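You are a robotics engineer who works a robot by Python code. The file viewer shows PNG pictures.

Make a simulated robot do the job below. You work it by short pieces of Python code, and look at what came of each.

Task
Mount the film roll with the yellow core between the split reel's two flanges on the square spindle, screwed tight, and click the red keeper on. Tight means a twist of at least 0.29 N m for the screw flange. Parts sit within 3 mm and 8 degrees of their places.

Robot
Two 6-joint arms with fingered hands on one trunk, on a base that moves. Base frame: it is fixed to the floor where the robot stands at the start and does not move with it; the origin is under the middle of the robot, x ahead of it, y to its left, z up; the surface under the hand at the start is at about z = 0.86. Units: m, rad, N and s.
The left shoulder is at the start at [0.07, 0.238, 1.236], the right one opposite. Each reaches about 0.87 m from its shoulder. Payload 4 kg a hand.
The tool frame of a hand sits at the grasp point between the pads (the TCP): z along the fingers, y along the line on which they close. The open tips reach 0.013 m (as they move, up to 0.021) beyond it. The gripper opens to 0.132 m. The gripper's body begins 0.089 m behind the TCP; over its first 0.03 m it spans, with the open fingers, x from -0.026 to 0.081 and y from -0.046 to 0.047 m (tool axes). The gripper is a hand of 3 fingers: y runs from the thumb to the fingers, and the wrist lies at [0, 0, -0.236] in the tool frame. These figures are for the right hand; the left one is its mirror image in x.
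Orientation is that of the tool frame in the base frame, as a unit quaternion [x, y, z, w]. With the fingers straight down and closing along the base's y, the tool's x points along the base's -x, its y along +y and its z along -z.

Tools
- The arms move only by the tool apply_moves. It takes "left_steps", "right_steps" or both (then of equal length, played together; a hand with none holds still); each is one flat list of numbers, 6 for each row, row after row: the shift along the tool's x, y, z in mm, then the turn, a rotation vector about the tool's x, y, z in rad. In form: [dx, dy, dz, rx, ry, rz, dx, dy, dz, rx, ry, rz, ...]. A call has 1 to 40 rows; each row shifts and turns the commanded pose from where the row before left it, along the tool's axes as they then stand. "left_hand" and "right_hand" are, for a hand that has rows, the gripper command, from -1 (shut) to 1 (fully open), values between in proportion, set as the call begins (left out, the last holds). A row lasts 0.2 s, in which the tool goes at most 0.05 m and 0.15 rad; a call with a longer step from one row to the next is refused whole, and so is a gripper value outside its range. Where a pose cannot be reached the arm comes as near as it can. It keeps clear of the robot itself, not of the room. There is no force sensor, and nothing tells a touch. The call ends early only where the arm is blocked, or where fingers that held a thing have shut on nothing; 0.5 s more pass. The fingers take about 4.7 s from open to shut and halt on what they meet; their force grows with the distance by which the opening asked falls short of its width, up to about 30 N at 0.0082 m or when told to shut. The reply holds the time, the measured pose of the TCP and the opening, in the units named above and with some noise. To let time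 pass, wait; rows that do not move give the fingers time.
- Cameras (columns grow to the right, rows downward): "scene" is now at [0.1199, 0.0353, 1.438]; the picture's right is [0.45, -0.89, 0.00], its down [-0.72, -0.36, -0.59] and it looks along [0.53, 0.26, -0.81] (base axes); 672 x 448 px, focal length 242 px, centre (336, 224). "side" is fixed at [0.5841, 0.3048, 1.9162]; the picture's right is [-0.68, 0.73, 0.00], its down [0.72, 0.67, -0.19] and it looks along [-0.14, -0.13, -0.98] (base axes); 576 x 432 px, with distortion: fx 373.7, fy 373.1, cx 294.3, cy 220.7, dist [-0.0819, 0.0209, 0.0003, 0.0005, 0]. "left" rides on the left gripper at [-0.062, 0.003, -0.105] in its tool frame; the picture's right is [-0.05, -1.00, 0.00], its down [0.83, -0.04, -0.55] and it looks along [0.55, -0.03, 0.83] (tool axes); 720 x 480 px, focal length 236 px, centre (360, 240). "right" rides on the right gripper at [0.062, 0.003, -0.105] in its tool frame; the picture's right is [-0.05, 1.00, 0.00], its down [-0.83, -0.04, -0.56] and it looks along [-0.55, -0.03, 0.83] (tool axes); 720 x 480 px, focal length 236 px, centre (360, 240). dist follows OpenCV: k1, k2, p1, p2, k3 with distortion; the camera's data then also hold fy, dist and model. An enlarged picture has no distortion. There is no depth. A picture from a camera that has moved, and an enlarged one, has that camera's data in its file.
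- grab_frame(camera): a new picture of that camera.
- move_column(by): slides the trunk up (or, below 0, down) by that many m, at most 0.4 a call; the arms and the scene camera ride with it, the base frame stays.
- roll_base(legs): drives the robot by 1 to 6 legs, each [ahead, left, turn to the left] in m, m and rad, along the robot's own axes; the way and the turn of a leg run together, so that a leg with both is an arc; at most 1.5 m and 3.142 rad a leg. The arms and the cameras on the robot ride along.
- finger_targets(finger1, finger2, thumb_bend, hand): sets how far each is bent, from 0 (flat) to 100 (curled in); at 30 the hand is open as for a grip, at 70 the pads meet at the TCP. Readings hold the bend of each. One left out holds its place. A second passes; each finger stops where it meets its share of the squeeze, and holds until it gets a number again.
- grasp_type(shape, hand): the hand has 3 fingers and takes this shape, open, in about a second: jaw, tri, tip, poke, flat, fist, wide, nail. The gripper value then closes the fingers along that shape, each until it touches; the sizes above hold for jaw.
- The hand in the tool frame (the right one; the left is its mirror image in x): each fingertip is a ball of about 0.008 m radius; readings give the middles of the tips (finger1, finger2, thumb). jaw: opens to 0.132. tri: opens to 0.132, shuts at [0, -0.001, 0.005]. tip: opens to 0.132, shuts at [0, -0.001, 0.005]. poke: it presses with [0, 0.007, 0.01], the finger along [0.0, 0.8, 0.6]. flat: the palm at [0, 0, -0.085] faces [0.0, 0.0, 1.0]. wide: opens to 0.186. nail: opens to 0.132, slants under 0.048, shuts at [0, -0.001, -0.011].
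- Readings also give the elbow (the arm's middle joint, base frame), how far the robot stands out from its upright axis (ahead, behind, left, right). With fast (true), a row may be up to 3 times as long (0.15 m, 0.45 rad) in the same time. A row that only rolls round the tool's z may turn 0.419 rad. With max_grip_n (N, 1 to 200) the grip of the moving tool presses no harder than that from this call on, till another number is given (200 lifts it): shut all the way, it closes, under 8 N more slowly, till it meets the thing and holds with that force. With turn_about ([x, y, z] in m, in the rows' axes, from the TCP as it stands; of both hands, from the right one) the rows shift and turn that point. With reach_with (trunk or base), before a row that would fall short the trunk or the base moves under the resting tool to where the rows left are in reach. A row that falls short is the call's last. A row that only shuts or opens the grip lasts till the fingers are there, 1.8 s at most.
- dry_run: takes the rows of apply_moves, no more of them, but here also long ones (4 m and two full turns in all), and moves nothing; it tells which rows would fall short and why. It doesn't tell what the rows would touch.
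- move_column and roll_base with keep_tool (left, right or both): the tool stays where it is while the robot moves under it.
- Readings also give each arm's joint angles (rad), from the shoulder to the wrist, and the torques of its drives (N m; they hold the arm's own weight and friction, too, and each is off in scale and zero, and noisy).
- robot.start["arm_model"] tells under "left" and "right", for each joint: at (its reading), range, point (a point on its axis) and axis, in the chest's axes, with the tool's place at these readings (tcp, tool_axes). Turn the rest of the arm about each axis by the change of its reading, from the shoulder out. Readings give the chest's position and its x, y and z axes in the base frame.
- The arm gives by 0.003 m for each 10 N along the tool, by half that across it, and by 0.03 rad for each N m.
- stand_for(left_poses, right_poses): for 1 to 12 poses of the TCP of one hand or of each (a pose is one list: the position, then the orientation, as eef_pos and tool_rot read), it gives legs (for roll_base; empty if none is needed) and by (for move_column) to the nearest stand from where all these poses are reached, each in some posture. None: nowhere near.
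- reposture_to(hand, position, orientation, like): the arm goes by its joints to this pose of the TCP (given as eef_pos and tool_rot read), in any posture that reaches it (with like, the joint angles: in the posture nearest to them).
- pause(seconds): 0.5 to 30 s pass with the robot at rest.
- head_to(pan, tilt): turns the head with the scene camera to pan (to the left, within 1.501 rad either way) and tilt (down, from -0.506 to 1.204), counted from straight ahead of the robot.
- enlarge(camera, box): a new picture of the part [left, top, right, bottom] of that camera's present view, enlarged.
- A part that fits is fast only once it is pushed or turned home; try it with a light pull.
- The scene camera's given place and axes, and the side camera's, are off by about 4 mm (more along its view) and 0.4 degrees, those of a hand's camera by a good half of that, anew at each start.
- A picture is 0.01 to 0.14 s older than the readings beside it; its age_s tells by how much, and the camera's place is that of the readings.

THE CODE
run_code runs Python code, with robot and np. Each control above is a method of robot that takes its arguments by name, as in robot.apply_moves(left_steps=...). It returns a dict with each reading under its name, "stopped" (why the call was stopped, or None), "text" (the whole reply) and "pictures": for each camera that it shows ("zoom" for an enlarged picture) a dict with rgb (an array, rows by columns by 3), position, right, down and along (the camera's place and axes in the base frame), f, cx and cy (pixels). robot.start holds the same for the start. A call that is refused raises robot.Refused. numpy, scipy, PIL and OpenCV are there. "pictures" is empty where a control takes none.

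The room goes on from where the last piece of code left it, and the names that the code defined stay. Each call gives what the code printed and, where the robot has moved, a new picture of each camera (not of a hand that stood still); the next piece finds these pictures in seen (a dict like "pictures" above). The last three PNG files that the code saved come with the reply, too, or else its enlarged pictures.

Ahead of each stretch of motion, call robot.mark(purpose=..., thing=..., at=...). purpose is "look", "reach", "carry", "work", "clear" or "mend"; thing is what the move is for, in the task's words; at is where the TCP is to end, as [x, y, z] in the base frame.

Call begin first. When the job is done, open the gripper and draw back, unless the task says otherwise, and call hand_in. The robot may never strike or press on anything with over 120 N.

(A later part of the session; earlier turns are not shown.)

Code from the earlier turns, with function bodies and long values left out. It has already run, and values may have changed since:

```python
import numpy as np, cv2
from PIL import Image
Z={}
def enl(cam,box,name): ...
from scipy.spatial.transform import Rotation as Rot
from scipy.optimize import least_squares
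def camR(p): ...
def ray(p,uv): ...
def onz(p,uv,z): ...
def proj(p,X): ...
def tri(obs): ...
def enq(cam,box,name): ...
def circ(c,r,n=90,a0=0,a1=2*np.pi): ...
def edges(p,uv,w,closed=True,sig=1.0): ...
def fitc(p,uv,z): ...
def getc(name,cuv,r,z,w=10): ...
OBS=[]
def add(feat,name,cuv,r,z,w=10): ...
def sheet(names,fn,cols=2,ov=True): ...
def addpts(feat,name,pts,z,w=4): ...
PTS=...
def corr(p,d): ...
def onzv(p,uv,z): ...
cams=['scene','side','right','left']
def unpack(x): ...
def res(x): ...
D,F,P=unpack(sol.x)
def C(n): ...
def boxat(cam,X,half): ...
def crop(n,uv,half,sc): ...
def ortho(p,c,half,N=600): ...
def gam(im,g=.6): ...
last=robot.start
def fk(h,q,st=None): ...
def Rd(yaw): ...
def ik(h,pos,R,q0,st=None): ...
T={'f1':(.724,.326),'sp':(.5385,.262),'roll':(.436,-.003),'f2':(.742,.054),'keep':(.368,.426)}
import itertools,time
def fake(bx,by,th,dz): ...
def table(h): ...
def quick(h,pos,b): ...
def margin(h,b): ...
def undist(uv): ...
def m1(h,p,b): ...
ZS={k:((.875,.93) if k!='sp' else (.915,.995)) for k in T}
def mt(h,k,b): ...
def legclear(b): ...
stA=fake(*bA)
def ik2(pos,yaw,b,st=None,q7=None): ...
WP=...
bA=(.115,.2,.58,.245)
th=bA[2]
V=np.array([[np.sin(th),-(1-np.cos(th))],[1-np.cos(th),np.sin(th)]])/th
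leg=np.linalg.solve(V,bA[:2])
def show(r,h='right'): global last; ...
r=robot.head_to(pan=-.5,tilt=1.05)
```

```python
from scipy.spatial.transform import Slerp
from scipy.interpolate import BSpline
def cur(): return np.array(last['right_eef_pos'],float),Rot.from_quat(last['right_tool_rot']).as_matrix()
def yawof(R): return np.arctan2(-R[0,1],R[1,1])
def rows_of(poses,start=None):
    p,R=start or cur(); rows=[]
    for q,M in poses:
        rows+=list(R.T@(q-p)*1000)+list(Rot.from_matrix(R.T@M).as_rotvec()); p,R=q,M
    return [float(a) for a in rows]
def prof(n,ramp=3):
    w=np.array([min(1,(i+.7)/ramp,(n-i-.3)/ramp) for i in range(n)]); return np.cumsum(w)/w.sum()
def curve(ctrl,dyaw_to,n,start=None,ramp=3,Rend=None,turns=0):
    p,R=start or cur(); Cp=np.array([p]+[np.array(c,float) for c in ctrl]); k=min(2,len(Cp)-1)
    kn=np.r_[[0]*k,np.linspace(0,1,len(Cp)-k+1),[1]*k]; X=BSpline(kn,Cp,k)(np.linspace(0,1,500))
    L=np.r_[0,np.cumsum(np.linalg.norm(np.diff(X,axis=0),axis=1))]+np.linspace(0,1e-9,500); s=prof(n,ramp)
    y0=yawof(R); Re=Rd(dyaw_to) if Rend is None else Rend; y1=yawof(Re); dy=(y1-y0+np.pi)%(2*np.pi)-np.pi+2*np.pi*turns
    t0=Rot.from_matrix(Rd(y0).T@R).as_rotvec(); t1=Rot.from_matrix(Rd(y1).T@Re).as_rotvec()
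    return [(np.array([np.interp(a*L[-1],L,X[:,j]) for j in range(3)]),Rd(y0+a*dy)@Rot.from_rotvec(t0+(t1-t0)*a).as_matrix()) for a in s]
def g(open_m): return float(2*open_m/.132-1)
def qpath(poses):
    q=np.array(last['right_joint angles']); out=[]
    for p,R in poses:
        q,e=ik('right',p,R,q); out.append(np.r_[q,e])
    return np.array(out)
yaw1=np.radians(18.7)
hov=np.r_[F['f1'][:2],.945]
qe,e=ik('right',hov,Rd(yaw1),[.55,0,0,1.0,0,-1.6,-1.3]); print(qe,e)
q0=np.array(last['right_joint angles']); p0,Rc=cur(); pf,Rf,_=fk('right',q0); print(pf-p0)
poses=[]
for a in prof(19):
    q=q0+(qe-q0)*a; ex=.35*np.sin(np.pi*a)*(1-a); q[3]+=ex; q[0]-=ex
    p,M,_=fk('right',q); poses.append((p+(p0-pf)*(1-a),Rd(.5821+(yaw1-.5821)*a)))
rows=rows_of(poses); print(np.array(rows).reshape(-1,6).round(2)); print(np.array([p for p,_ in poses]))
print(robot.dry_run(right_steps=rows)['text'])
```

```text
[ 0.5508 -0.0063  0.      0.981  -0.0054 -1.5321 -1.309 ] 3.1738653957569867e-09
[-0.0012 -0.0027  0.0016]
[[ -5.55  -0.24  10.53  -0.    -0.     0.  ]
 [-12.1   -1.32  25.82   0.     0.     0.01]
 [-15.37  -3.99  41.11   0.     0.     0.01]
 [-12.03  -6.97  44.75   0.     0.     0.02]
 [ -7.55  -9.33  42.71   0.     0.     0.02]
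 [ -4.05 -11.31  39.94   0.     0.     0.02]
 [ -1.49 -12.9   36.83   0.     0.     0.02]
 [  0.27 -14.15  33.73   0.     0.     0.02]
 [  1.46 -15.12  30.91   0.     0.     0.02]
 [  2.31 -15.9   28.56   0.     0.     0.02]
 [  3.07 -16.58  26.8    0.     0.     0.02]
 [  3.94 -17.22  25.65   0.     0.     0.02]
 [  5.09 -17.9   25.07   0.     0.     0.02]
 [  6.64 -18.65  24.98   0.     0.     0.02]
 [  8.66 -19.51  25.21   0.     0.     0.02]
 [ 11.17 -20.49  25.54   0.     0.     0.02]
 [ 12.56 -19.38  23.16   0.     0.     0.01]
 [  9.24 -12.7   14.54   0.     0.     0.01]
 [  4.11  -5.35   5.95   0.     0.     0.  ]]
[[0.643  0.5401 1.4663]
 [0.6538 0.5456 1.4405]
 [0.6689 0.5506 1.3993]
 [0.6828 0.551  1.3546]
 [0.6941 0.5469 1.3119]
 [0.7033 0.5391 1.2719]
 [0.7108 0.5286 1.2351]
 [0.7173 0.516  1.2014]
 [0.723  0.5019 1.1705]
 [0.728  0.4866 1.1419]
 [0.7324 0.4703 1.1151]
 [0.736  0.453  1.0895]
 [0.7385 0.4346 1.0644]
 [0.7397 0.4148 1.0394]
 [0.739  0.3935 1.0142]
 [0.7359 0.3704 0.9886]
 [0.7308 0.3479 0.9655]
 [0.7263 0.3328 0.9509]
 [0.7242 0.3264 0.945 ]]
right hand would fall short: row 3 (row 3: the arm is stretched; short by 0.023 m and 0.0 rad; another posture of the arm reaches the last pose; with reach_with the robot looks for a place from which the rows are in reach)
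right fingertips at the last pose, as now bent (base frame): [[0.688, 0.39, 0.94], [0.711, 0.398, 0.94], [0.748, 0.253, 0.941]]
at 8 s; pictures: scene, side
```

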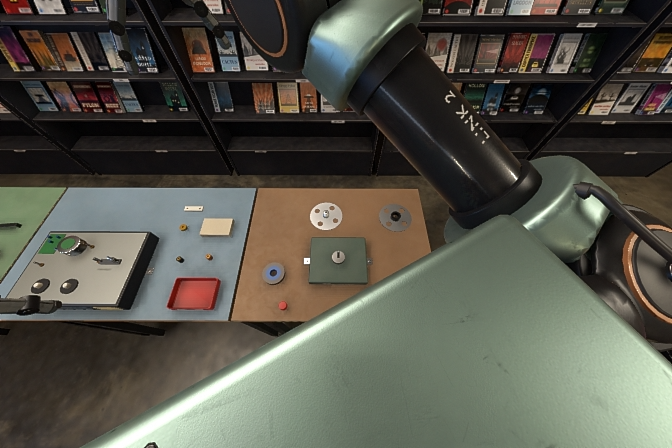

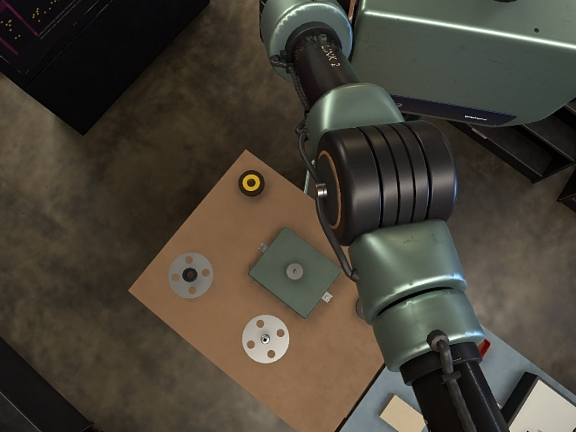

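```python
def mk(exa,tilt,n=20):
    poses=[]
    for a in prof(n):
        q=q0+(qe-q0)*a; b=np.sin(np.pi*a**.7)*(1-a); q[3]+=exa*b; q[0]-=exa*b*.5; q[1]+=.1*b
        p,M,_=fk('right',q); 
        poses.append((p+(p0-pf)*(1-a),M))
    return poses
for exa in(.3,.6,.9):
    poses=mk(exa,0); rows=rows_of(poses); A=np.array(rows).reshape(-1,6)
    print(exa,np.linalg.norm(A[:,:3],axis=1).max(),np.linalg.norm(A[:,3:],axis=1).max(),max(np.arccos(-M[2,2]) for p,M in poses),robot.dry_run(right_steps=rows)['text'])
poses=curve([hov],yaw1,18); print(robot.dry_run(right_steps=rows_of(poses))['text'])
```

```text
code19:11: RuntimeWarning: invalid value encountered in arccos
  print(exa,np.linalg.norm(A[:,:3],axis=1).max(),np.linalg.norm(A[:,3:],axis=1).max(),max(np.arccos(-M[2,2]) for p,M in poses),robot.dry_run(right_steps=rows)['text'])
0.3 37.5447759861751 0.05169970536572449 0.16906395131585333 every row is in reach
right fingertips at the last pose, as now bent (base frame): [[0.688, 0.391, 0.94], [0.711, 0.398, 0.94], [0.747, 0.253, 0.941]]
0.6 37.82739555076874 0.07549222435851133 0.26635063650674146 every row is in reach
right fingertips at the last pose, as now bent (base frame): [[0.688, 0.39, 0.94], [0.711, 0.398, 0.94], [0.748, 0.253, 0.941]]
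0.9 37.51038897770263 0.1031408000039319 0.3691209024093503 every row is in reach
right fingertips at the last pose, as now bent (base frame): [[0.688, 0.39, 0.94], [0.711, 0.398, 0.94], [0.748, 0.253, 0.941]]
right hand would fall short: row 2, 3, 4, 5, 6, 7, 8, 9, 10, 11, 12, 13, 14, 15, 16, 17, 18 (row 2: joint 3 at its end (1 is at the shoulder); short by 0.023 m and 0.017 rad; another posture of the arm reaches the last pose; with reach_with the robot looks for a place from which the rows are in reach)
right fingertips at the last pose, as now bent (base frame): [[0.688, 0.39, 0.94], [0.711, 0.398, 0.94], [0.748, 0.253, 0.941]]
at 8 s; pictures: scene, side
```

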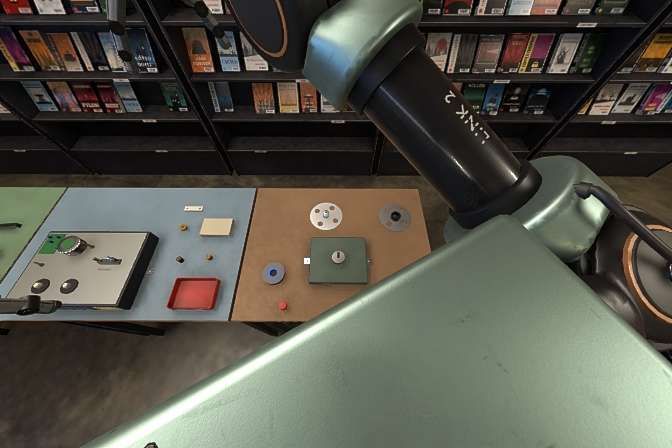

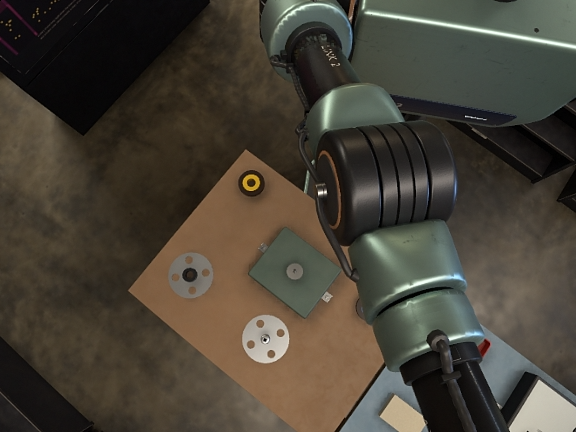

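```python
poses=mk(.45,0,18); poses[-1]=(hov,Rd(yaw1)); rows=rows_of(poses)
t=robot.dry_run(right_steps=rows)['text']; print(t); assert 'every row' in t
robot.mark(purpose='reach',thing='flange with the square hole',at=hov.tolist())
show(robot.apply_moves(right_steps=rows,right_hand=g(.040)))
```

```text
every row is in reach
right fingertips at the last pose, as now bent (base frame): [[0.688, 0.39, 0.94], [0.711, 0.398, 0.94], [0.748, 0.253, 0.941]]
t 11.7 stop None pos [0.7245, 0.3251, 0.9424] z [ 0.0016  0.0023 -1.    ] yaw 0.3273 open 0.0415
  q [0.538, -0.002, 0.0, 1.0, 0.0, -1.532, -1.314] tq [10.42, 0.16, -0.01, 7.62, -0.12, -0.16, 0.11] tips [[0.0121, 0.0272, 0.0049], [-0.0123, 0.0281, 0.0049], [-0.0007, -0.03, 0.0039]] chest [0.1145, 0.2065, 1.4809] [0.1155, 0.2044, 0.582]
at 12 s; pictures: scene, right, side
```

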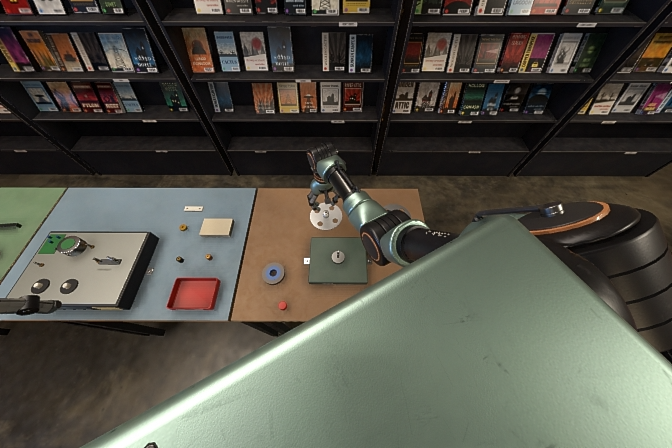

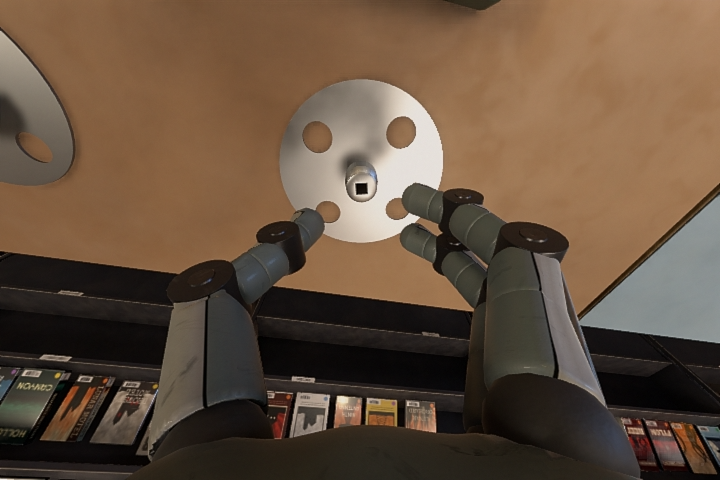

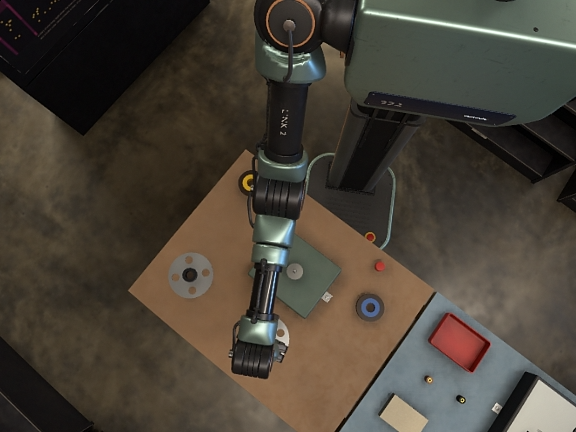

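```python
def look(cam,X,half,name):
    return enq(cam,boxat(cam,X,half),name)
def addf(feat,name,w=8,minok=25):
    p=C(name); f=F[feat]
    try: c,r,uv=getc(p,f[:3],f[3],f[2],w)
    except Exception as e: print(feat,name,'fail'); return
    good=len(uv)>=minok and abs(r-f[3])<.05*f[3]
    if good: OBS.append((feat,name,uv,c,r))
    print(feat,name,((c-f[:3])*1000).round(2),round(r*1000,2),len(uv),good)
look('right',F['f1'][:3],130,'r2_f1')
for f in('f1','f1h0','f1h1','f1h2','f1h3'): addf(f,'r2_f1',12)
enq('right',[0,20,255,190],'r2_f2'); addf('f2','r2_f2',20,12); addf('f2h0','r2_f2',20)
for f,hw in(('pl',35),('yc',35),('bc',40)):
    look('left',F[f][:3],hw,'l2_'+f); addf(f,'l2_'+f,14)
for f,hw in(('pl',30),('f1',30),('f2',30),('bc',30)):
    look('scene',F[f][:3],hw,'s2_'+f); addf(f,'s2_'+f,12)
for k in range(4): addf('f2h%d'%k,'s2_f2',12); addf('f1h%d'%k,'s2_f1',12)
sheet(['r2_f1','r2_f2','l2_pl','s2_f1'],'a.png')
```

```text
f1 r2_f1 [-1.64 -0.24  0.  ] 63.89 60 True
f1h0 r2_f1 [-1.63 -0.19  0.  ] 10.79 66 True
f1h1 r2_f1 [-1.54 -0.26  0.  ] 10.83 71 True
f1h2 r2_f1 [-1.65 -0.31  0.  ] 10.87 90 True
f1h3 r2_f1 [-1.71 -0.21  0.  ] 10.83 90 True
f2 r2_f2 [-1.29 -1.25  0.  ] 63.98 34 True
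f2h0 r2_f2 [-1.17 -1.14  0.  ] 10.9 84 True
pl l2_pl [0.73 1.2  0.  ] 21.95 82 True
yc l2_yc [0.68 2.2  0.  ] 24.9 90 True
bc l2_bc [0.72 1.4  0.  ] 24.94 90 True
pl s2_pl [0.03 1.03 0.  ] 21.97 85 True
f1 s2_f1 [0.29 1.12 0.  ] 63.82 72 True
f2 s2_f2 [0.2  0.78 0.  ] 63.84 41 True
bc s2_bc [-0.05  1.39  0.  ] 24.92 90 True
f2h0 s2_f2 [0.98 0.74 0.  ] 10.27 32 False
f1h0 s2_f1 [0.33 1.21 0.  ] 10.88 48 True
f2h1 s2_f2 [0.27 0.77 0.  ] 10.91 49 True
f1h1 s2_f1 [0.32 1.1  0.  ] 10.87 81 True
f2h2 s2_f2 fail
f1h2 s2_f1 [0.22 1.04 0.  ] 10.87 90 True
f2h3 s2_f2 [-84.75 104.39   0.  ] 129.14 8 False
f1h3 s2_f1 [0.21 1.13 0.  ] 10.88 90 True
at 12 s; pictures: a.png
```

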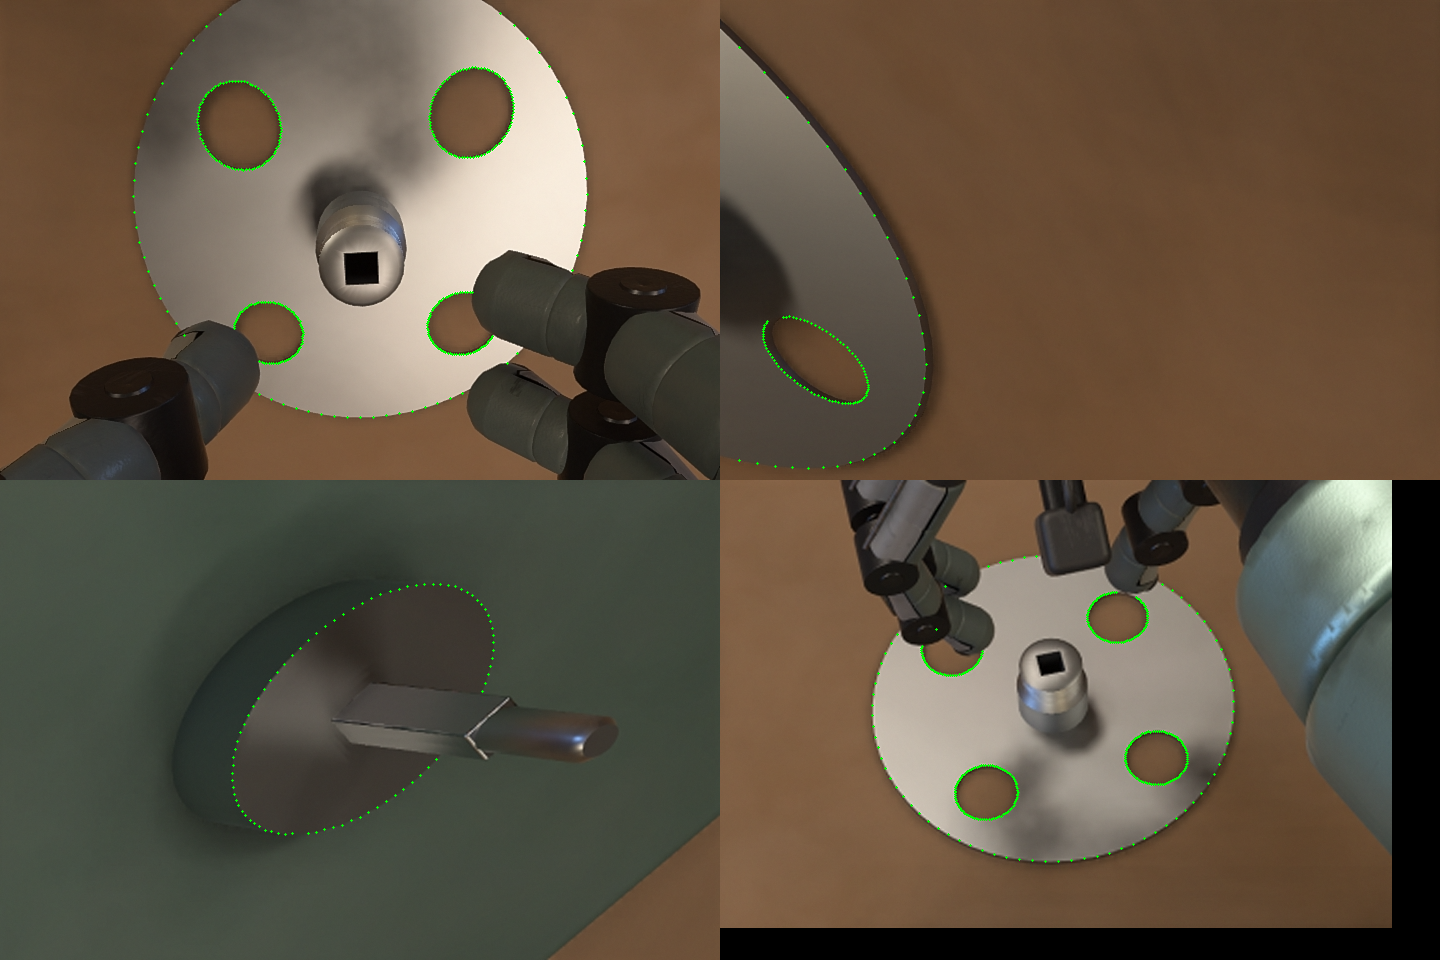

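```python
def station(n): return n.split('_')[0]
def BA():
    global D,F,P,E
    sts=sorted({station(o[1]) for o in OBS}); names=sorted({o[1] for o in OBS}|{n for v in PTS.values() for n,_ in v}); fs=sorted(F)
    x0=np.concatenate([D[c] for c in cams]+[F[f] for f in fs]+[P[k] for k in PTS]+[np.zeros(6*len(sts))])
    def un(x):
        D={c:x[6*i:6*i+6] for i,c in enumerate(cams)}; F={f:x[24+4*i:28+4*i] for i,f in enumerate(fs)}; b=24+4*len(fs)
        P={k:x[b+3*i:b+3*i+3] for i,k in enumerate(PTS)}; b+=3*len(PTS); return D,F,P,{s:x[b+6*i:b+6*i+6] for i,s in enumerate(sts)}
    def res(x):
        D,F,P,E=un(x); r=[]; Cc={n:corr(Z[n],D[Z[n]['cam']]+E[station(n)]) for n in names}
        for c in cams: r.append(D[c]/((1 if c in('scene','side') else .55)*np.array([.003,.003,.005,.005,.005,.005])))
        for s in sts: r.append(E[s]/np.array([.0005]*3+[.0015]*3))
        for f,n,uv,_,_ in OBS:
            X=onzv(Cc[n],uv,F[f][2]); r.append((np.linalg.norm(X[:,:2]-F[f][:2],axis=1)-F[f][3])/.0006)
        for k,v in PTS.items():
            for n,uv in v: r.append((proj(Cc[n],P[k])[0]-uv)/(1.0 if k!='keeptop' else 3))
        for gq in('f1','f2'): r.append(np.array([(F[gq+'h%d'%k][2]-F[gq][2])/.0001 for k in range(4)]))
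        r.append(np.array([(F['f1'][2]-F['f2'][2])/.0004,(F['yc'][2]-F['bc'][2])/.0001,(F['yc'][2]-F['yi'][2])/.0001]))
        return np.concatenate(r)
    s=least_squares(res,x0,x_scale=1e-3); D,F,P,E=un(s.x); print(s.cost)
    for d in(D,F,P,E):
        for k,v in d.items(): print(k,v)
BA()
def tipsW():
    p,R=cur(); return p+np.array(last['right_fingertips'])@R.T
def drawballs(n,X,r=.008,cam=None):
    c=cam or C(n); im=gam(c['rgb']).copy()
    for x in X:
        d=x-c['position']; d/=np.linalg.norm(d); a=np.cross(d,[0,0,1.]); a/=np.linalg.norm(a); b=np.cross(d,a); t=np.linspace(0,6.28,60)
        for u in proj(c,x+r*(np.cos(t)[:,None]*a+np.sin(t)[:,None]*b)): cv2.circle(im,(int(u[0]),int(u[1])),1,(0,255,0),-1)
    return im
enq('right',[285,160,450,270],'r2_tips'); Image.fromarray(drawballs('r2_tips',tipsW())).save('a.png')
p,R=cur(); c=Z['r2_tips']; print(R.T@(c['position']-p),R.T@camR(c))
```

```text
26.132661824474646
scene [-0.0012  0.0004 -0.005   0.0059 -0.0047 -0.0045]
side [-0.0018 -0.001   0.0043 -0.0008  0.0006 -0.0003]
right [ 0.0003  0.0014 -0.0016 -0.0011  0.0032  0.0015]
left [-0.     -0.0009  0.0015 -0.0021 -0.0008 -0.0029]
bc [0.4701 0.4792 0.8796 0.0249]
f1 [0.7241 0.3272 0.8654 0.0638]
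f1h0 [0.7431 0.3656 0.8654 0.0108]
f1h1 [0.7626 0.3082 0.8654 0.0108]
f1h2 [0.7051 0.2887 0.8654 0.0108]
f1h3 [0.6856 0.3461 0.8654 0.0108]
f2 [0.7427 0.055  0.8654 0.0638]
f2h0 [0.7691 0.0888 0.8655 0.0109]
f2h1 [0.7764 0.0286 0.8654 0.0109]
f2h2 [0.7162 0.0213 0.8654 0.0109]
f2h3 [0.7089 0.0815 0.8654 0.0109]
pl [0.5384 0.2628 0.9055 0.022 ]
yc [ 0.436  -0.0029  0.8797  0.0249]
yi [ 0.436  -0.0029  0.8797  0.0128]
sptop [0.5384 0.2627 0.9525]
hubtop [0.7241 0.3271 0.8915]
keeptop [0.3679 0.4262 0.8817]
d [-0.0001 -0.      0.     -0.0001  0.0001 -0.    ]
l [-0.0001 -0.0001 -0.0001  0.0004 -0.0001 -0.0007]
l2 [ 0.0001  0.      0.0002 -0.0011 -0.0002 -0.0001]
r [-0.0001 -0.0002 -0.0005  0.0006  0.0002 -0.0004]
r2 [ 0.0001  0.0004  0.0004 -0.0009  0.0007  0.0008]
s [-0.0003  0.     -0.0004  0.0004 -0.0004 -0.0001]
s2 [ 0.0002  0.      0.0004  0.0001  0.     -0.0003]
[ 0.063   0.0032 -0.1048] [[-0.0507 -0.8311 -0.5538]
 [ 0.9987 -0.0415 -0.0292]
 [ 0.0013 -0.5546  0.8321]]
at 12 s; pictures: a.png
```

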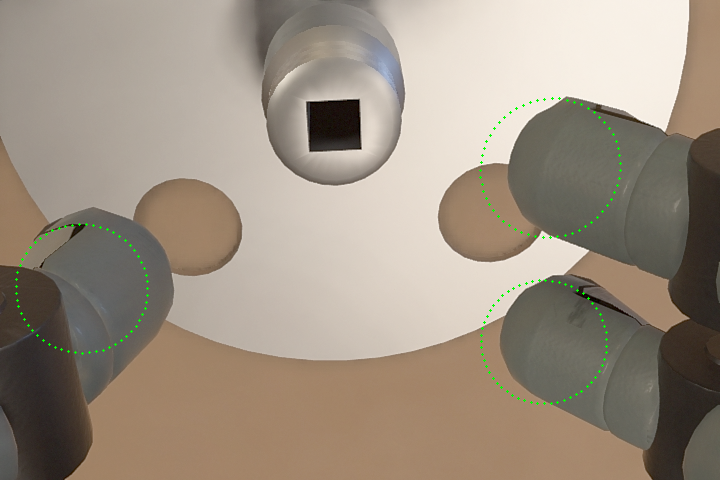

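```python
def CE(n): return corr(Z[n],D[Z[n]['cam']]+E.get(station(n),np.zeros(6)))
# nominal hand camera in the tool frame (mean of readings)
def intool(st,pic):
    R=Rot.from_quat(st['right_tool_rot']).as_matrix(); return R.T@(pic['position']-np.array(st['right_eef_pos'])),R.T@camR(pic)
print(intool(robot.start,robot.start['pictures']['right'])); print(intool(last,last['pictures']['right']))
c,r_,_=getc(C('r2_f1'),F['f1'][:3],F['f1'][3],F['f1'][2],12); print(c, Z['r2_f1']['position'],last['pictures']['right']['position'],seen['right']['position'])
p,R=cur(); print('hub in tool',R.T@(c-p))
tgt=np.r_[(c+F['f1'][:3])[:2]/2-R[:2,1]*.0032,.8803]; print(tgt)
def go(poses,**k):
    rows=rows_of(poses); t=robot.dry_run(right_steps=rows)['text']
    assert 'every row' in t,t
    r=robot.apply_moves(right_steps=rows,**k); show(r); return r
def grip(v,n=1,**k):
    r=robot.apply_moves(right_steps=[0.]*6*n,right_hand=v,**k); show(r); return r
robot.mark(purpose='reach',thing='flange with the square hole',at=tgt.tolist())
go(curve([tgt],yaw1,6))
grip(-1,max_grip_n=15)
```

```text
(array([ 0.0614,  0.0037, -0.1042]), array([[-0.0527, -0.8297, -0.5557],
       [ 0.9986, -0.0446, -0.0283],
       [-0.0013, -0.5564,  0.8309]]))
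Traceback (most recent call last):
  File "code23", line 6, in <module>
    print(intool(robot.start,robot.start['pictures']['right'])); print(intool(last,last['pictures']['right']))
                                                                                   ~~~~~~~~~~~~~~~~^^^^^^^^^
KeyError: 'right'
at 12 s; pictures: none, as the robot has not moved
```

```python
print(intool(last,seen['right']))
c,r_,_=getc(C('r2_f1'),F['f1'][:3],F['f1'][3],F['f1'][2],12); print(c, Z['r2_f1']['position'],seen['right']['position'])
p,R=cur(); print('hub in tool',R.T@(c-p))
tgt=np.r_[(c+F['f1'][:3])[:2]/2-R[:2,1]*.003,.8803]; print(tgt)
def go(poses,**k):
    rows=rows_of(poses); t=robot.dry_run(right_steps=rows)['text']
    assert 'every row' in t,t
    r=robot.apply_moves(right_steps=rows,**k); show(r); return r
def grip(v,n=1,**k):
    r=robot.apply_moves(right_steps=[0.]*6*n,right_hand=v,**k); show(r); return r
robot.mark(purpose='reach',thing='flange with the square hole',at=tgt.tolist())
go(curve([tgt],yaw1,6))
grip(-1,max_grip_n=15)
enq('right',[180,110,540,350],'r3_f1'); look('scene',F['f1'][:3],30,'s3_f1'); sheet(['r3_f1','s3_f1'],'a.png')
```

```text
(array([ 0.063 ,  0.0032, -0.1048]), array([[-0.0507, -0.8311, -0.5538],
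       [ 0.9987, -0.0415, -0.0292],
       [ 0.0013, -0.5546,  0.8321]]))
[0.7235 0.3267 0.8654] [0.6637 0.3076 1.0471] [0.6637 0.3076 1.0471]
hub in tool [0.0006 0.0017 0.077 ]
[0.7248 0.3241 0.8803]
t 13.4 stop None pos [0.7239, 0.3249, 0.8801] z [-0.0056 -0.0029 -1.    ] yaw 0.3273 open 0.0415
  q [0.625, -0.002, 0.0, 0.654, -0.002, -1.279, -1.312] tq [11.05, -0.28, -0.07, 6.11, -0.12, -0.04, 0.18] tips [[0.0121, 0.0272, 0.0049], [-0.0123, 0.0281, 0.0049], [-0.0007, -0.03, 0.0039]] chest [0.1147, 0.2066, 1.4809] [0.1155, 0.2044, 0.582]
t 16.0 stop None pos [0.7233, 0.3231, 0.8801] z [-0.0056 -0.0029 -1.    ] yaw 0.3273 open 0.0152
  q [0.618, -0.002, 0.0, 0.663, -0.002, -1.286, -1.314] tq [11.06, 0.79, 0.21, 6.98, -0.02, -0.15, 0.19] tips [[0.0123, 0.0097, 0.0044], [-0.0115, 0.0146, 0.0056], [-0.0001, -0.0187, 0.0035]] chest [0.1148, 0.2066, 1.4808] [0.1155, 0.2043, 0.582]
at 16 s; pictures: scene, right, side, a.png
```

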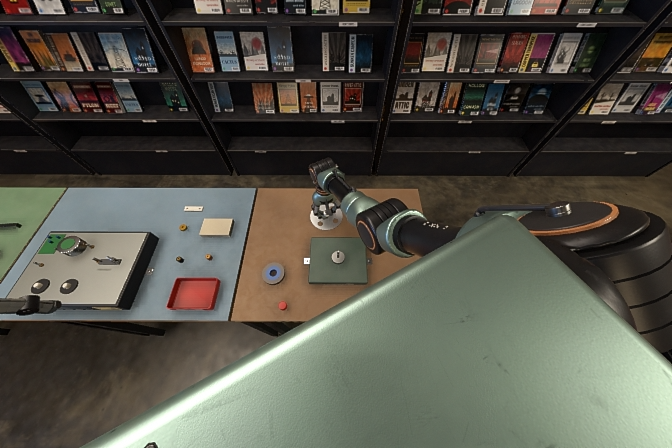

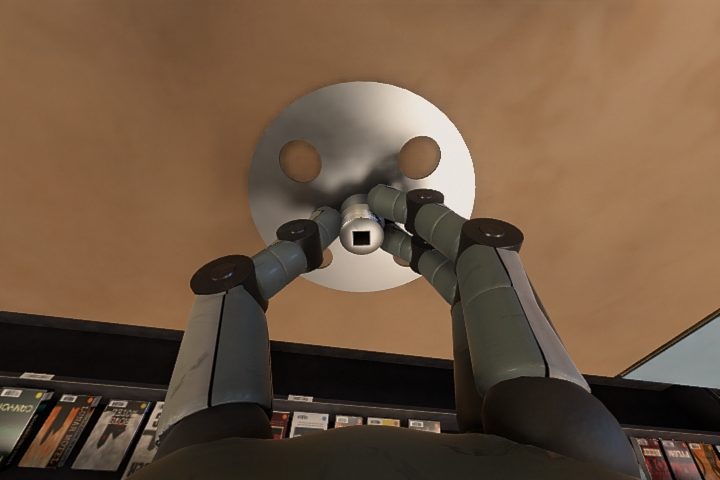

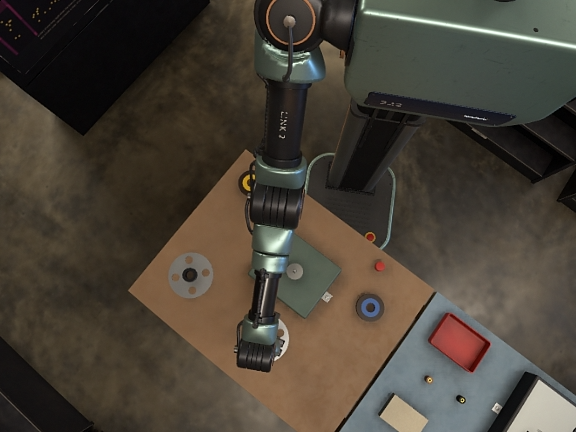

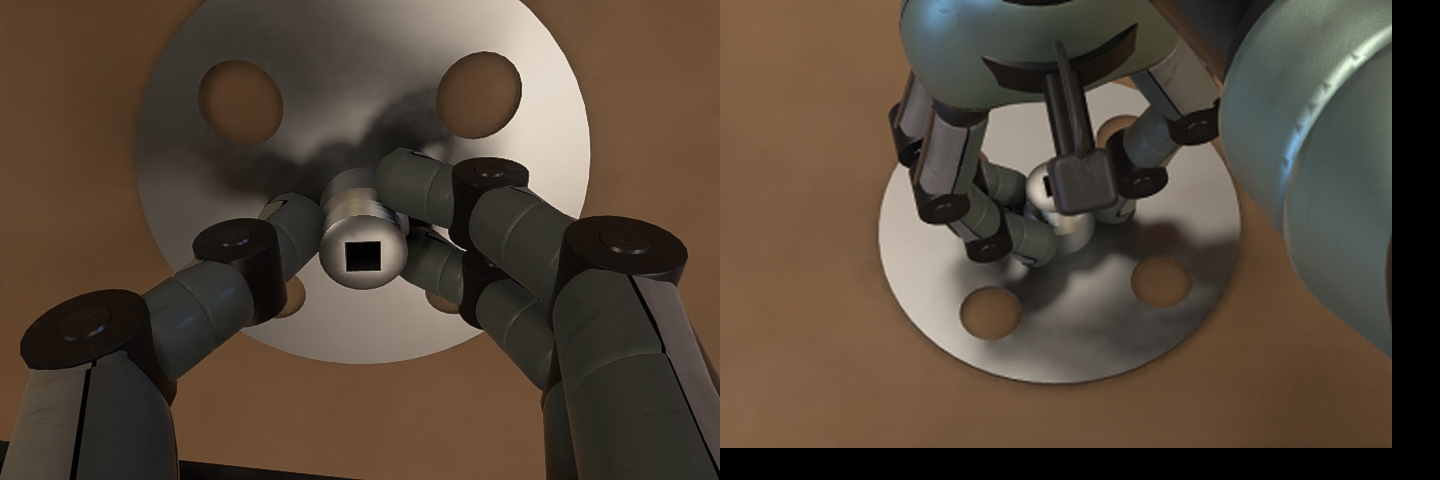

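```python
def posefit(views,circles,c0,R0_,ws=(14,6,3),free=(0,1,2,3,4,5),segs=(),draw=None):
    c=np.array(c0,float); R=R0_.copy(); free=list(free)
    for w in ws:
        data=[]
        for p in views:
            for cc,r in circles:
                n=int(np.clip(r*3000,50,200)); Xl=circ(cc,r,n); uv=proj(p,c+Xl@R.T); e=edges(p,uv,w)
                if len(e): data.append((p,'c',np.array(cc),r,e))
            for a,b in segs:
                Xl=a+(b-a)*np.linspace(.15,.85,12)[:,None]; e=edges(p,proj(p,c+Xl@R.T),min(w,7),closed=False)
                if len(e): data.append((p,'s',a,b,e))
        def res(x):
            d=np.zeros(6); d[free]=x; cn=c+d[:3]; Rn=R@Rot.from_rotvec(d[3:]).as_matrix(); out=[]
            for p,kind,a,b,e in data:
                o=(p['position']-cn)@Rn; dd=np.c_[(e[:,0]-p['cx'])/p['f'],(e[:,1]-p['cy'])/p['f'],np.ones(len(e))]@camR(p).T@Rn
                t=(a[2]-o[2])/dd[:,2]; X=o+dd*t[:,None]
                if kind=='c': v=np.linalg.norm(X[:,:2]-a[:2],axis=1)-b
                else: u=(b-a)/np.linalg.norm(b-a); v=(X[:,0]-a[0])*u[1]-(X[:,1]-a[1])*u[0]
                out.append(v*p['f']/t)
            return np.concatenate(out)
        s=least_squares(res,np.zeros(len(free)),loss='cauchy',f_scale=w/3,x_scale=1e-3)
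        s=least_squares(res,s.x,loss='cauchy',f_scale=.5,x_scale=1e-3)
        d=np.zeros(6); d[free]=s.x; rr=res(s.x); c=c+d[:3]; R=R@Rot.from_rotvec(d[3:]).as_matrix()
    if draw:
        ims=[]
        for p in views:
            im=gam(p['rgb']).copy()
            for cc,r in circles:
                for u in proj(p,c+circ(cc,r,60)@R.T): cv2.circle(im,(int(u[0]),int(u[1])),1,(0,255,0),-1)
            for a,b in segs:
                u=proj(p,c+a@R.T)[0]; cv2.circle(im,(int(u[0]),int(u[1])),1,(255,0,0),-1)
            B=np.zeros((480,720,3),np.uint8); B[:im.shape[0],:im.shape[1]]=im[:480,:720]; ims.append(B)
        Image.fromarray(np.hstack(ims)).save(draw)
    return c,R,(int((abs(rr)<1).sum()),len(rr))
hr=.04288/np.sqrt(2)
MFL=[((0,0,0),.06385)]+[((a*hr,b*hr,0),.01085) for a in(1,-1) for b in(1,-1)]
sq=[np.array([a*.00425,b*.00425,.0261]) for a,b in((1,1),(-1,1),(-1,-1),(1,-1))]; SQ=[(sq[i],sq[(i+1)%4]) for i in range(4)]
Rz=lambda a:Rot.from_rotvec([0,0,a]).as_matrix()
def rep(tag,c,R,n=None): print(tag,c,'axis',R[:,2].round(4),'yaw deg',round(np.degrees(np.arctan2(R[1,0],R[0,0])),2),n)
enq('right',[180,65,540,305],'r3_f1')
c,R,n=posefit([C('r3_f1')],MFL,F['f1'][:3]+[0,-.003,0],Rz(yaw1),segs=SQ); rep('hand',c,R,n)
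p,Rt=cur(); f1_in=(Rt.T@(c-p),Rt.T@R); print(f1_in)
c2,R2,n=posefit([CE('s3_f1')],MFL,c,R,free=(0,1,5)); rep('scene',c2,R2,n)
yawS=np.radians(5.1); sp=F['pl'][:3].copy()
Rt2=Rd(yawof(Rt)+yawS-np.arctan2(R[1,0],R[0,0]))
above=np.r_[sp[:2],P['sptop'][2]+.002+.008]-Rt2@f1_in[0]; print(above)
robot.mark(purpose='carry',thing='flange with the square hole',at=above.tolist())
poses=curve([p+[0,0,.06],p*.6+above*.4+[0,0,.075],above+[0,0,.012],above],yawof(Rt2),12)
print(np.array([a for a,_ in poses])); 
go(poses)
```

```text
hand [0.7237 0.3264 0.8643] axis [ 0.0021 -0.0008  1.    ] yaw deg 17.75 (335, 348)
(array([-0.0015,  0.0031,  0.0158]), array([[-0.9998, -0.0175,  0.0045],
       [-0.0176,  0.9998, -0.0024],
       [-0.0044, -0.0025, -1.    ]]))
scene [0.7246 0.3261 0.8643] axis [ 0.0021 -0.0008  1.    ] yaw deg 17.65 (227, 274)
[0.5372 0.2596 0.9783]
[[0.7232 0.3231 0.8867]
 [0.7218 0.3226 0.9027]
 [0.7158 0.3205 0.9273]
 [0.7023 0.3159 0.9516]
 [0.6821 0.309  0.97  ]
 [0.6581 0.3009 0.9825]
 [0.6322 0.292  0.9898]
 [0.6056 0.2829 0.9924]
 [0.5788 0.2738 0.9916]
 [0.5548 0.2656 0.9886]
 [0.5405 0.2608 0.9836]
 [0.5372 0.2596 0.9783]]
Traceback (most recent call last):
  File "code25", line 51, in <module>
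    go(poses)
    ~~^^^^^^^
  File "code24", line 8, in go
    assert 'every row' in t,t
           ^^^^^^^^^^^^^^^^
AssertionError: right hand would fall short: row 10, 11, 12 (row 10: the arm would meet the robot's body; short by 0.004 m and 0.0 rad; no clear posture reaches the last pose from here; it does with the base 0.071 m ahead and 0.071 to the left; it does with the tool turned by [0.157, 0.209, 0.0] rad about the base axes; with reach_with the robot looks for a place from which the rows are in reach)
right fingertips at the last pose, as now bent (base frame): [[0.524, 0.269, 0.975], [0.548, 0.275, 0.975], [0.54, 0.24, 0.976]]
at 16 s; pictures: scene, side, 067_zoom.png
```

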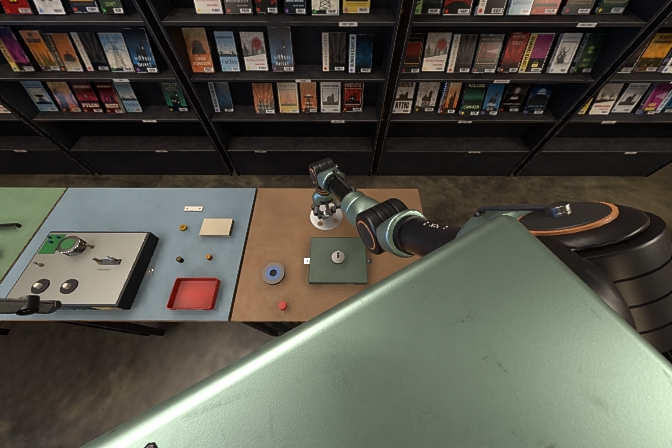

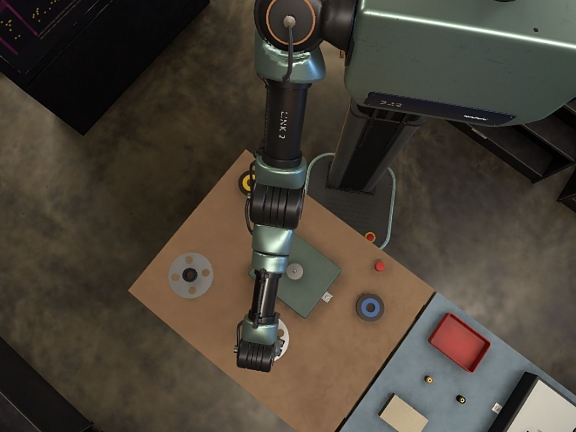

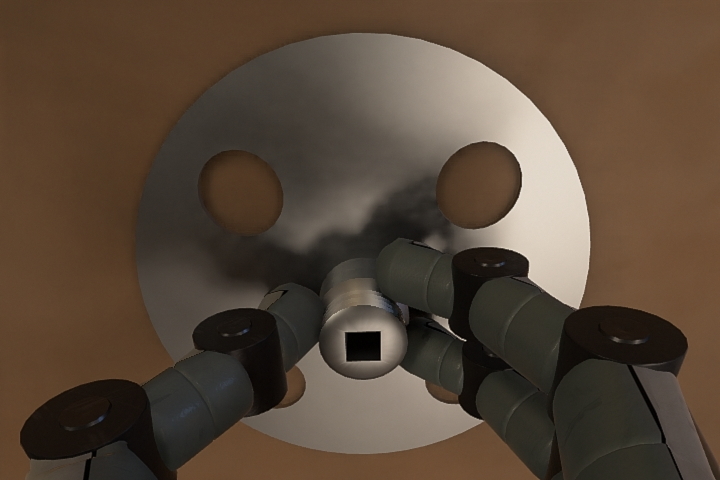

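```python
bnow=(.1135,.2055,.582,.245)
def reachable(pos,yaw=.3):
    t=robot.dry_run(right_steps=rows_of([(np.array(pos,float),Rd(yaw))]))['text']; return 'every row' in t,t
def frombase(a,l,z,b=bnow): c,s=np.cos(b[2]),np.sin(b[2]); return np.array([b[0]+c*a-s*l,b[1]+s*a+c*l,z])
t0=time.time()
for z in(.89,.99):
    for a in(.25,.35,.42,.5,.56):
        lo,hi=-.27,-.08; msg=''
        for i in range(5):
            m=(lo+hi)/2; ok,t=reachable(frombase(a,m,z))
            if ok: lo=m
            else: hi=m; msg=t[35:90]
        print(z,a,round(lo,3),np.round(quick('right',frombase(a,lo,z),bnow),2),msg,round(time.time()-t0))
```

```text
0.89 0.25 -0.205 [-0.51 -0.16  1.97  1.46] (row 1: the arm would meet the robot's body; short by 0 0
0.89 0.35 -0.193 [-0.2  -0.16  1.74  1.54] (row 1: the arm would meet the robot's body; short by 0 1
0.89 0.42 -0.175 [ 0.02 -0.18  1.51  1.54] (row 1: the arm would meet the robot's body; short by 0 1
0.89 0.5 -0.163 [ 0.3  -0.16  1.16  1.47] (row 1: the arm would meet the robot's body; short by 0 2
0.89 0.56 -0.086 [ 0.65 -0.26  0.58  1.25]  2
0.99 0.25 -0.223 [-0.52 -0.13  2.3   1.78] (row 1: the arm would meet the robot's body; short by 0 3
0.99 0.35 -0.205 [-0.18 -0.17  2.05  1.86] (row 1: the arm would meet the robot's body; short by 0 3
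0.99 0.42 -0.193 [ 0.03 -0.17  1.82  1.85] (row 1: the arm would meet the robot's body; short by 0 4
0.99 0.5 -0.175 [ 0.29 -0.17  1.5   1.79] (row 1: the arm would meet the robot's body; short by 0 4
0.99 0.56 -0.139 [ 0.5  -0.21  1.17  1.68] (row 1: the arm would meet the robot's body; short by 0 5
at 16 s; pictures: scene, side
```

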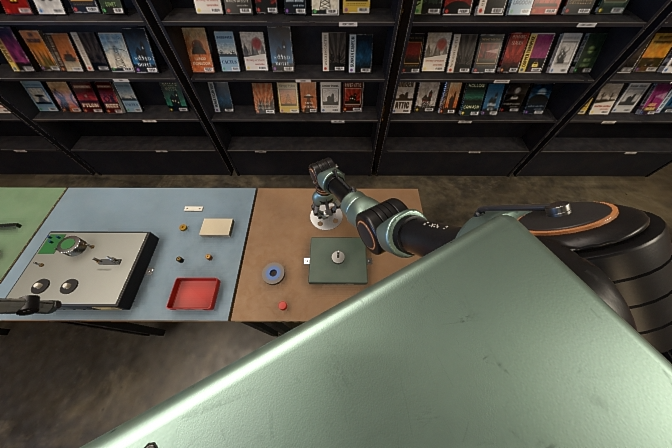

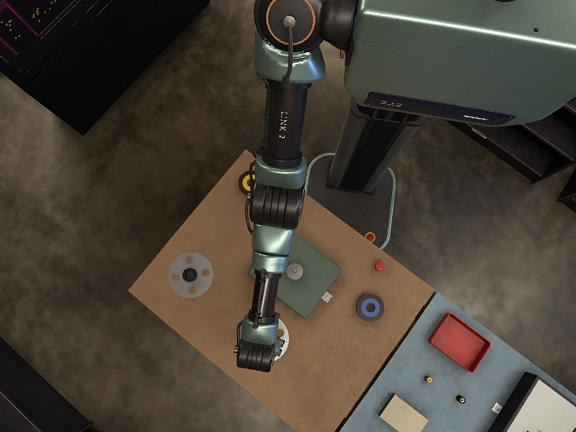

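```python
WP=[np.r_[T['sp'],.992],np.r_[T['sp'],.915],np.r_[T['roll'],.935],np.r_[T['roll'],.878],np.r_[.49,.13,.975],np.r_[T['f2'],.878],np.r_[T['f2'],.96]]
out=[]
for bx,by,th in itertools.product(np.arange(.02,.13,.01),np.arange(.15,.3,.01),np.arange(.482,.85,.05)):
    b=(bx,by,th,.245); Q=[quick('right',p,b) for p in WP]
    if any(q is None for q in Q): continue
    Q=np.array(Q)
    if Q[:,1].min()>-.085 and Q[:,3].max()<1.93 and Q[:,2].min()>.62: out.append((Q[:,1].max(),np.hypot(bx-bnow[0],by-bnow[1])+.3*abs(th-bnow[2]))+b+(Q[:,1].min(),Q[:,2].min()))
out=np.array(sorted(out)); print(out[:12]); print(out[np.argsort(out[:,1])[:10]])
```

```text
[[ 0.744   0.1071  0.06    0.15    0.682   0.245  -0.0848  0.8388]
 [ 0.7651  0.1143  0.05    0.15    0.682   0.245  -0.0613  0.756 ]
 [ 0.7812  0.1098  0.08    0.15    0.732   0.245  -0.0621  1.0265]
 [ 0.7817  0.0929  0.07    0.16    0.682   0.245  -0.0844  0.9183]
 [ 0.7833  0.0877  0.05    0.17    0.632   0.245  -0.0837  0.6941]
 [ 0.7836  0.1221  0.04    0.15    0.682   0.245  -0.0391  0.6585]
 [ 0.8047  0.1002  0.06    0.16    0.682   0.245  -0.0597  0.8457]
 [ 0.8103  0.0962  0.09    0.16    0.732   0.245  -0.0627  1.088 ]
 [ 0.812   0.1155  0.07    0.15    0.732   0.245  -0.0355  0.9646]
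 [ 0.8191  0.0788  0.08    0.17    0.682   0.245  -0.0838  0.9885]
 [ 0.8247  0.1171  0.1     0.15    0.782   0.245  -0.0419  1.1743]
 [ 0.8252  0.1081  0.05    0.16    0.682   0.245  -0.0364  0.7637]]
[[ 1.01    0.0339  0.09    0.23    0.582   0.245  -0.0824  0.9584]
 [ 1.0145  0.0348  0.1     0.22    0.632   0.245  -0.0634  1.0673]
 [ 0.9932  0.0357  0.11    0.21    0.682   0.245  -0.0455  1.1609]
 [ 0.9239  0.0365  0.11    0.2     0.682   0.245  -0.0799  1.1617]
 [ 1.0662  0.037   0.1     0.24    0.582   0.245  -0.0746  1.0187]
 [ 0.954   0.0379  0.12    0.21    0.682   0.245  -0.0777  1.2103]
 [ 0.9683  0.0389  0.09    0.21    0.632   0.245  -0.0689  1.0095]
 [ 1.0594  0.0397  0.11    0.23    0.632   0.245  -0.0571  1.1201]
 [ 1.0249  0.0415  0.08    0.23    0.582   0.245  -0.0573  0.8899]
 [ 1.0844  0.0417  0.09    0.24    0.582   0.245  -0.0484  0.9559]]
at 16 s; pictures: none, as the robot has not moved
```

```python
bB=(.078,.188,.662,.245)
def tobase(P_,b): c,s=np.cos(b[2]),np.sin(b[2]); dx,dy=P_[0]-b[0],P_[1]-b[1]; return c*dx+s*dy,-s*dx+c*dy
def legto(b):
    x,y,h=last['robot x, y, heading']; th=b[2]-h; d=np.array(tobase(b,(x,y,h)))
    V=np.array([[np.sin(th),-(1-np.cos(th))],[1-np.cos(th),np.sin(th)]])/th; l=np.linalg.solve(V,d); return [float(l[0]),float(l[1]),float(th)]
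a,l=tobase(above,bB); mid=frombase(a,l,.986,last['robot x, y, heading']); print(mid,legto(bB))
print(np.array([quick('right',w,bB) for w in WP]).T.round(2))
p,Rt=cur()
robot.mark(purpose='carry',thing='flange with the square hole',at=[float(above[0]),float(above[1]),.986])
poses=curve([p+[0,0,.06],np.r_[(p*.6+mid*.4)[:2],.986],mid],yawof(Rt2)-.08,10)
go(poses)
show(robot.roll_base(legs=[legto(bB)]))
```

```text
[0.5789 0.239  0.986 ] [-0.03998485184519068, 0.008604859654195223, 0.08000000000000007]
[[ 0.   -0.02 -0.94 -0.81 -0.41  0.25  0.15]
 [-0.06 -0.05  0.9   0.62  0.36  0.55  0.68]
 [ 1.87  1.65  2.17  1.97  2.15  0.96  1.29]
 [ 1.88  1.63  1.09  1.11  1.72  1.3   1.51]]
t 17.6 stop stopped in row 7 (right hand): the held thing left the tool; the commanded pose is now the measured one pos [0.6465, 0.2794, 0.9841] z [ 0.0019  0.0021 -1.    ] yaw 0.1381 open 0.0007
  q [0.232, -0.016, 0.0, 1.574, -0.014, -1.803, -1.124] tq [7.87, 0.02, -0.31, 6.99, -0.24, -0.12, 0.09] tips [[0.0118, 0.0053, 0.0048], [-0.0118, 0.0072, 0.0057], [0.0004, -0.0116, 0.005]] chest [0.1144, 0.2053, 1.4802] [0.1155, 0.2044, 0.582]
t 19.1 stop None pos [0.5979, 0.3063, 0.9851] z [ 0.0042 -0.0015 -1.    ] yaw 0.2204 open 0.0002
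  q [0.229, -0.016, 0.0, 1.578, -0.016, -1.805, -1.124] tq [8.3, -0.14, 0.2, 6.86, -0.18, -0.01, 0.21] tips [[0.0118, 0.002, 0.0049], [-0.0121, 0.0033, 0.0048], [0.0005, -0.0063, 0.0029]] chest [0.0706, 0.1876, 1.4806] [0.0752, 0.1853, 0.661]
at 19 s; pictures: scene, right, left, side
```

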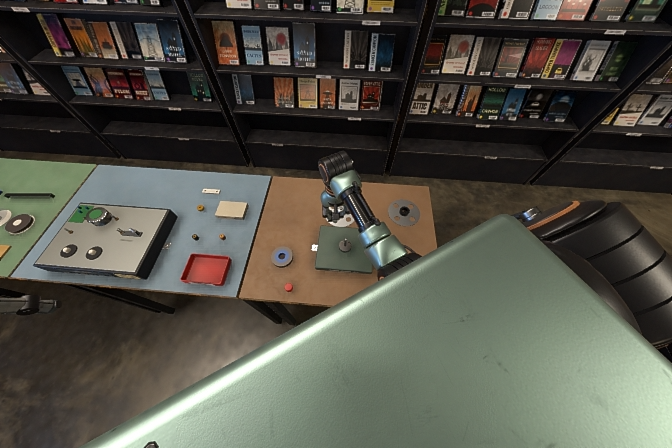

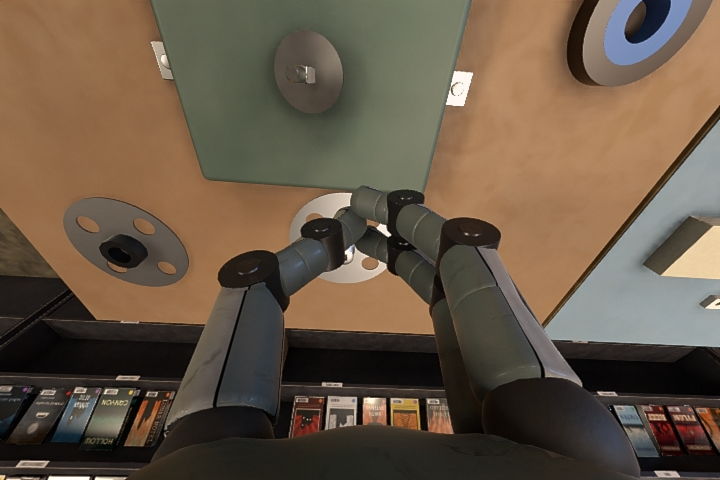

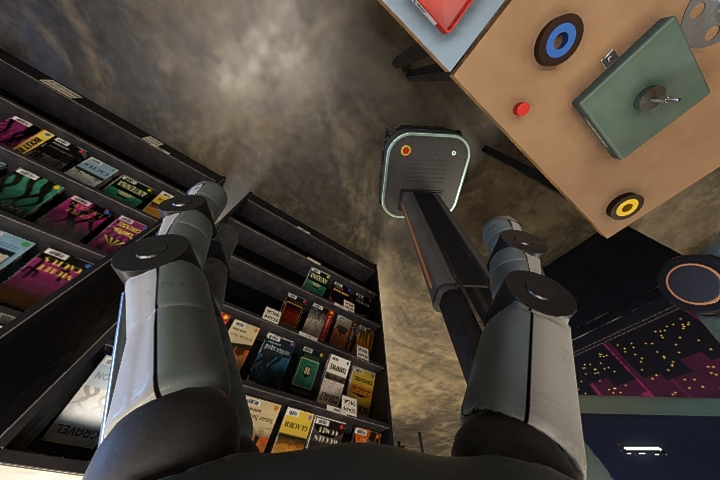

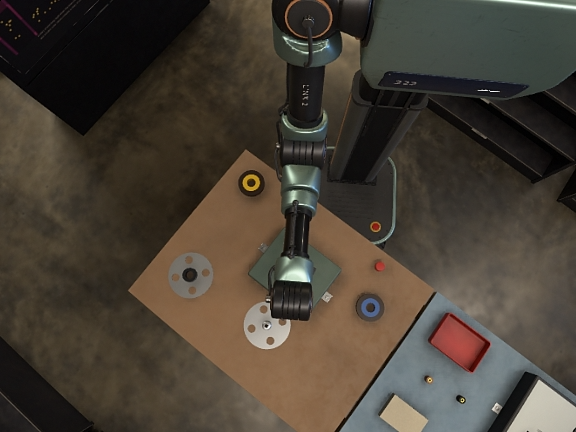

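```python
guess=onz(corr(robot.start['pictures']['side'],D['side']),undist((267.5,325)),F['f1'][2]); print(guess)
look('side',guess,36,'d_f1b')
best=None
for a in np.radians([0,10,20,30,45,60,75]):
    c,R,n=posefit([CE('d_f1b')],MFL,guess,Rz(a),free=(0,1,5))
    if best is None or n[0]>best[2][0]: best=(c,R,n)
c,R,n=posefit([CE('d_f1b')],MFL,best[0],best[1],free=(0,1,5),segs=SQ,draw='a.png'); rep('side',c,R,n); f1b=(c,R)
look('right',F['pl'][:3],75,'r4_pl'); addf('pl','r4_pl',20)
enq('right',[555,0,720,110],'r4_bc'); addf('bc','r4_bc',20)
look('right',F['f2'][:3],90,'r4_f2'); 
for f in('f2','f2h0','f2h2','f2h3'): addf(f,'r4_f2',14)
print(Z['r4_pl']['position'],intool(last,Z['r4_pl']))
enq('right',[285,160,450,270],'r4_tips')
sheet(['r4_pl','r4_bc','r4_f2','r4_tips'],'b.png')
# hub profile on the first scene view
p=CE('s_f1'); im=gam(crop('s_f1',(347,225),90,4)).copy()
for z,r in((0,.0123),(.013,.0123),(.017,.011),(.024,.011)):
    for u in proj(p,circ(F['f1'][:3]+[0,0,z],r,60)): cv2.circle(im,(int((u[0]-347+90)*4),int((u[1]-225+90)*4)),1,(0,255,0),-1)
Image.fromarray(im).save('c.png')
```

```text
[0.6942 0.3056 0.8654]
side [0.6951 0.3046 0.8654] axis [0. 0. 1.] yaw deg 10.43 (387, 399)
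pl r4_pl [-1.44  0.51  0.  ] 21.97 90 True
bc r4_bc [-1.81  0.45  0.  ] 24.9 56 True
f2 r4_f2 [-0.9   0.63  0.  ] 63.83 89 True
f2h0 r4_f2 [-0.97  0.8   0.  ] 10.85 83 True
f2h2 r4_f2 [-0.85  0.5   0.  ] 10.88 90 True
f2h3 r4_f2 [-0.97  0.59  0.  ] 10.87 90 True
[0.5342 0.2953 1.0898] (array([ 0.0642,  0.0029, -0.1049]), array([[-0.0518, -0.8298, -0.5556],
       [ 0.9987, -0.0447, -0.0263],
       [-0.003 , -0.5563,  0.831 ]]))
at 19 s; pictures: a.png, b.png, c.png
```

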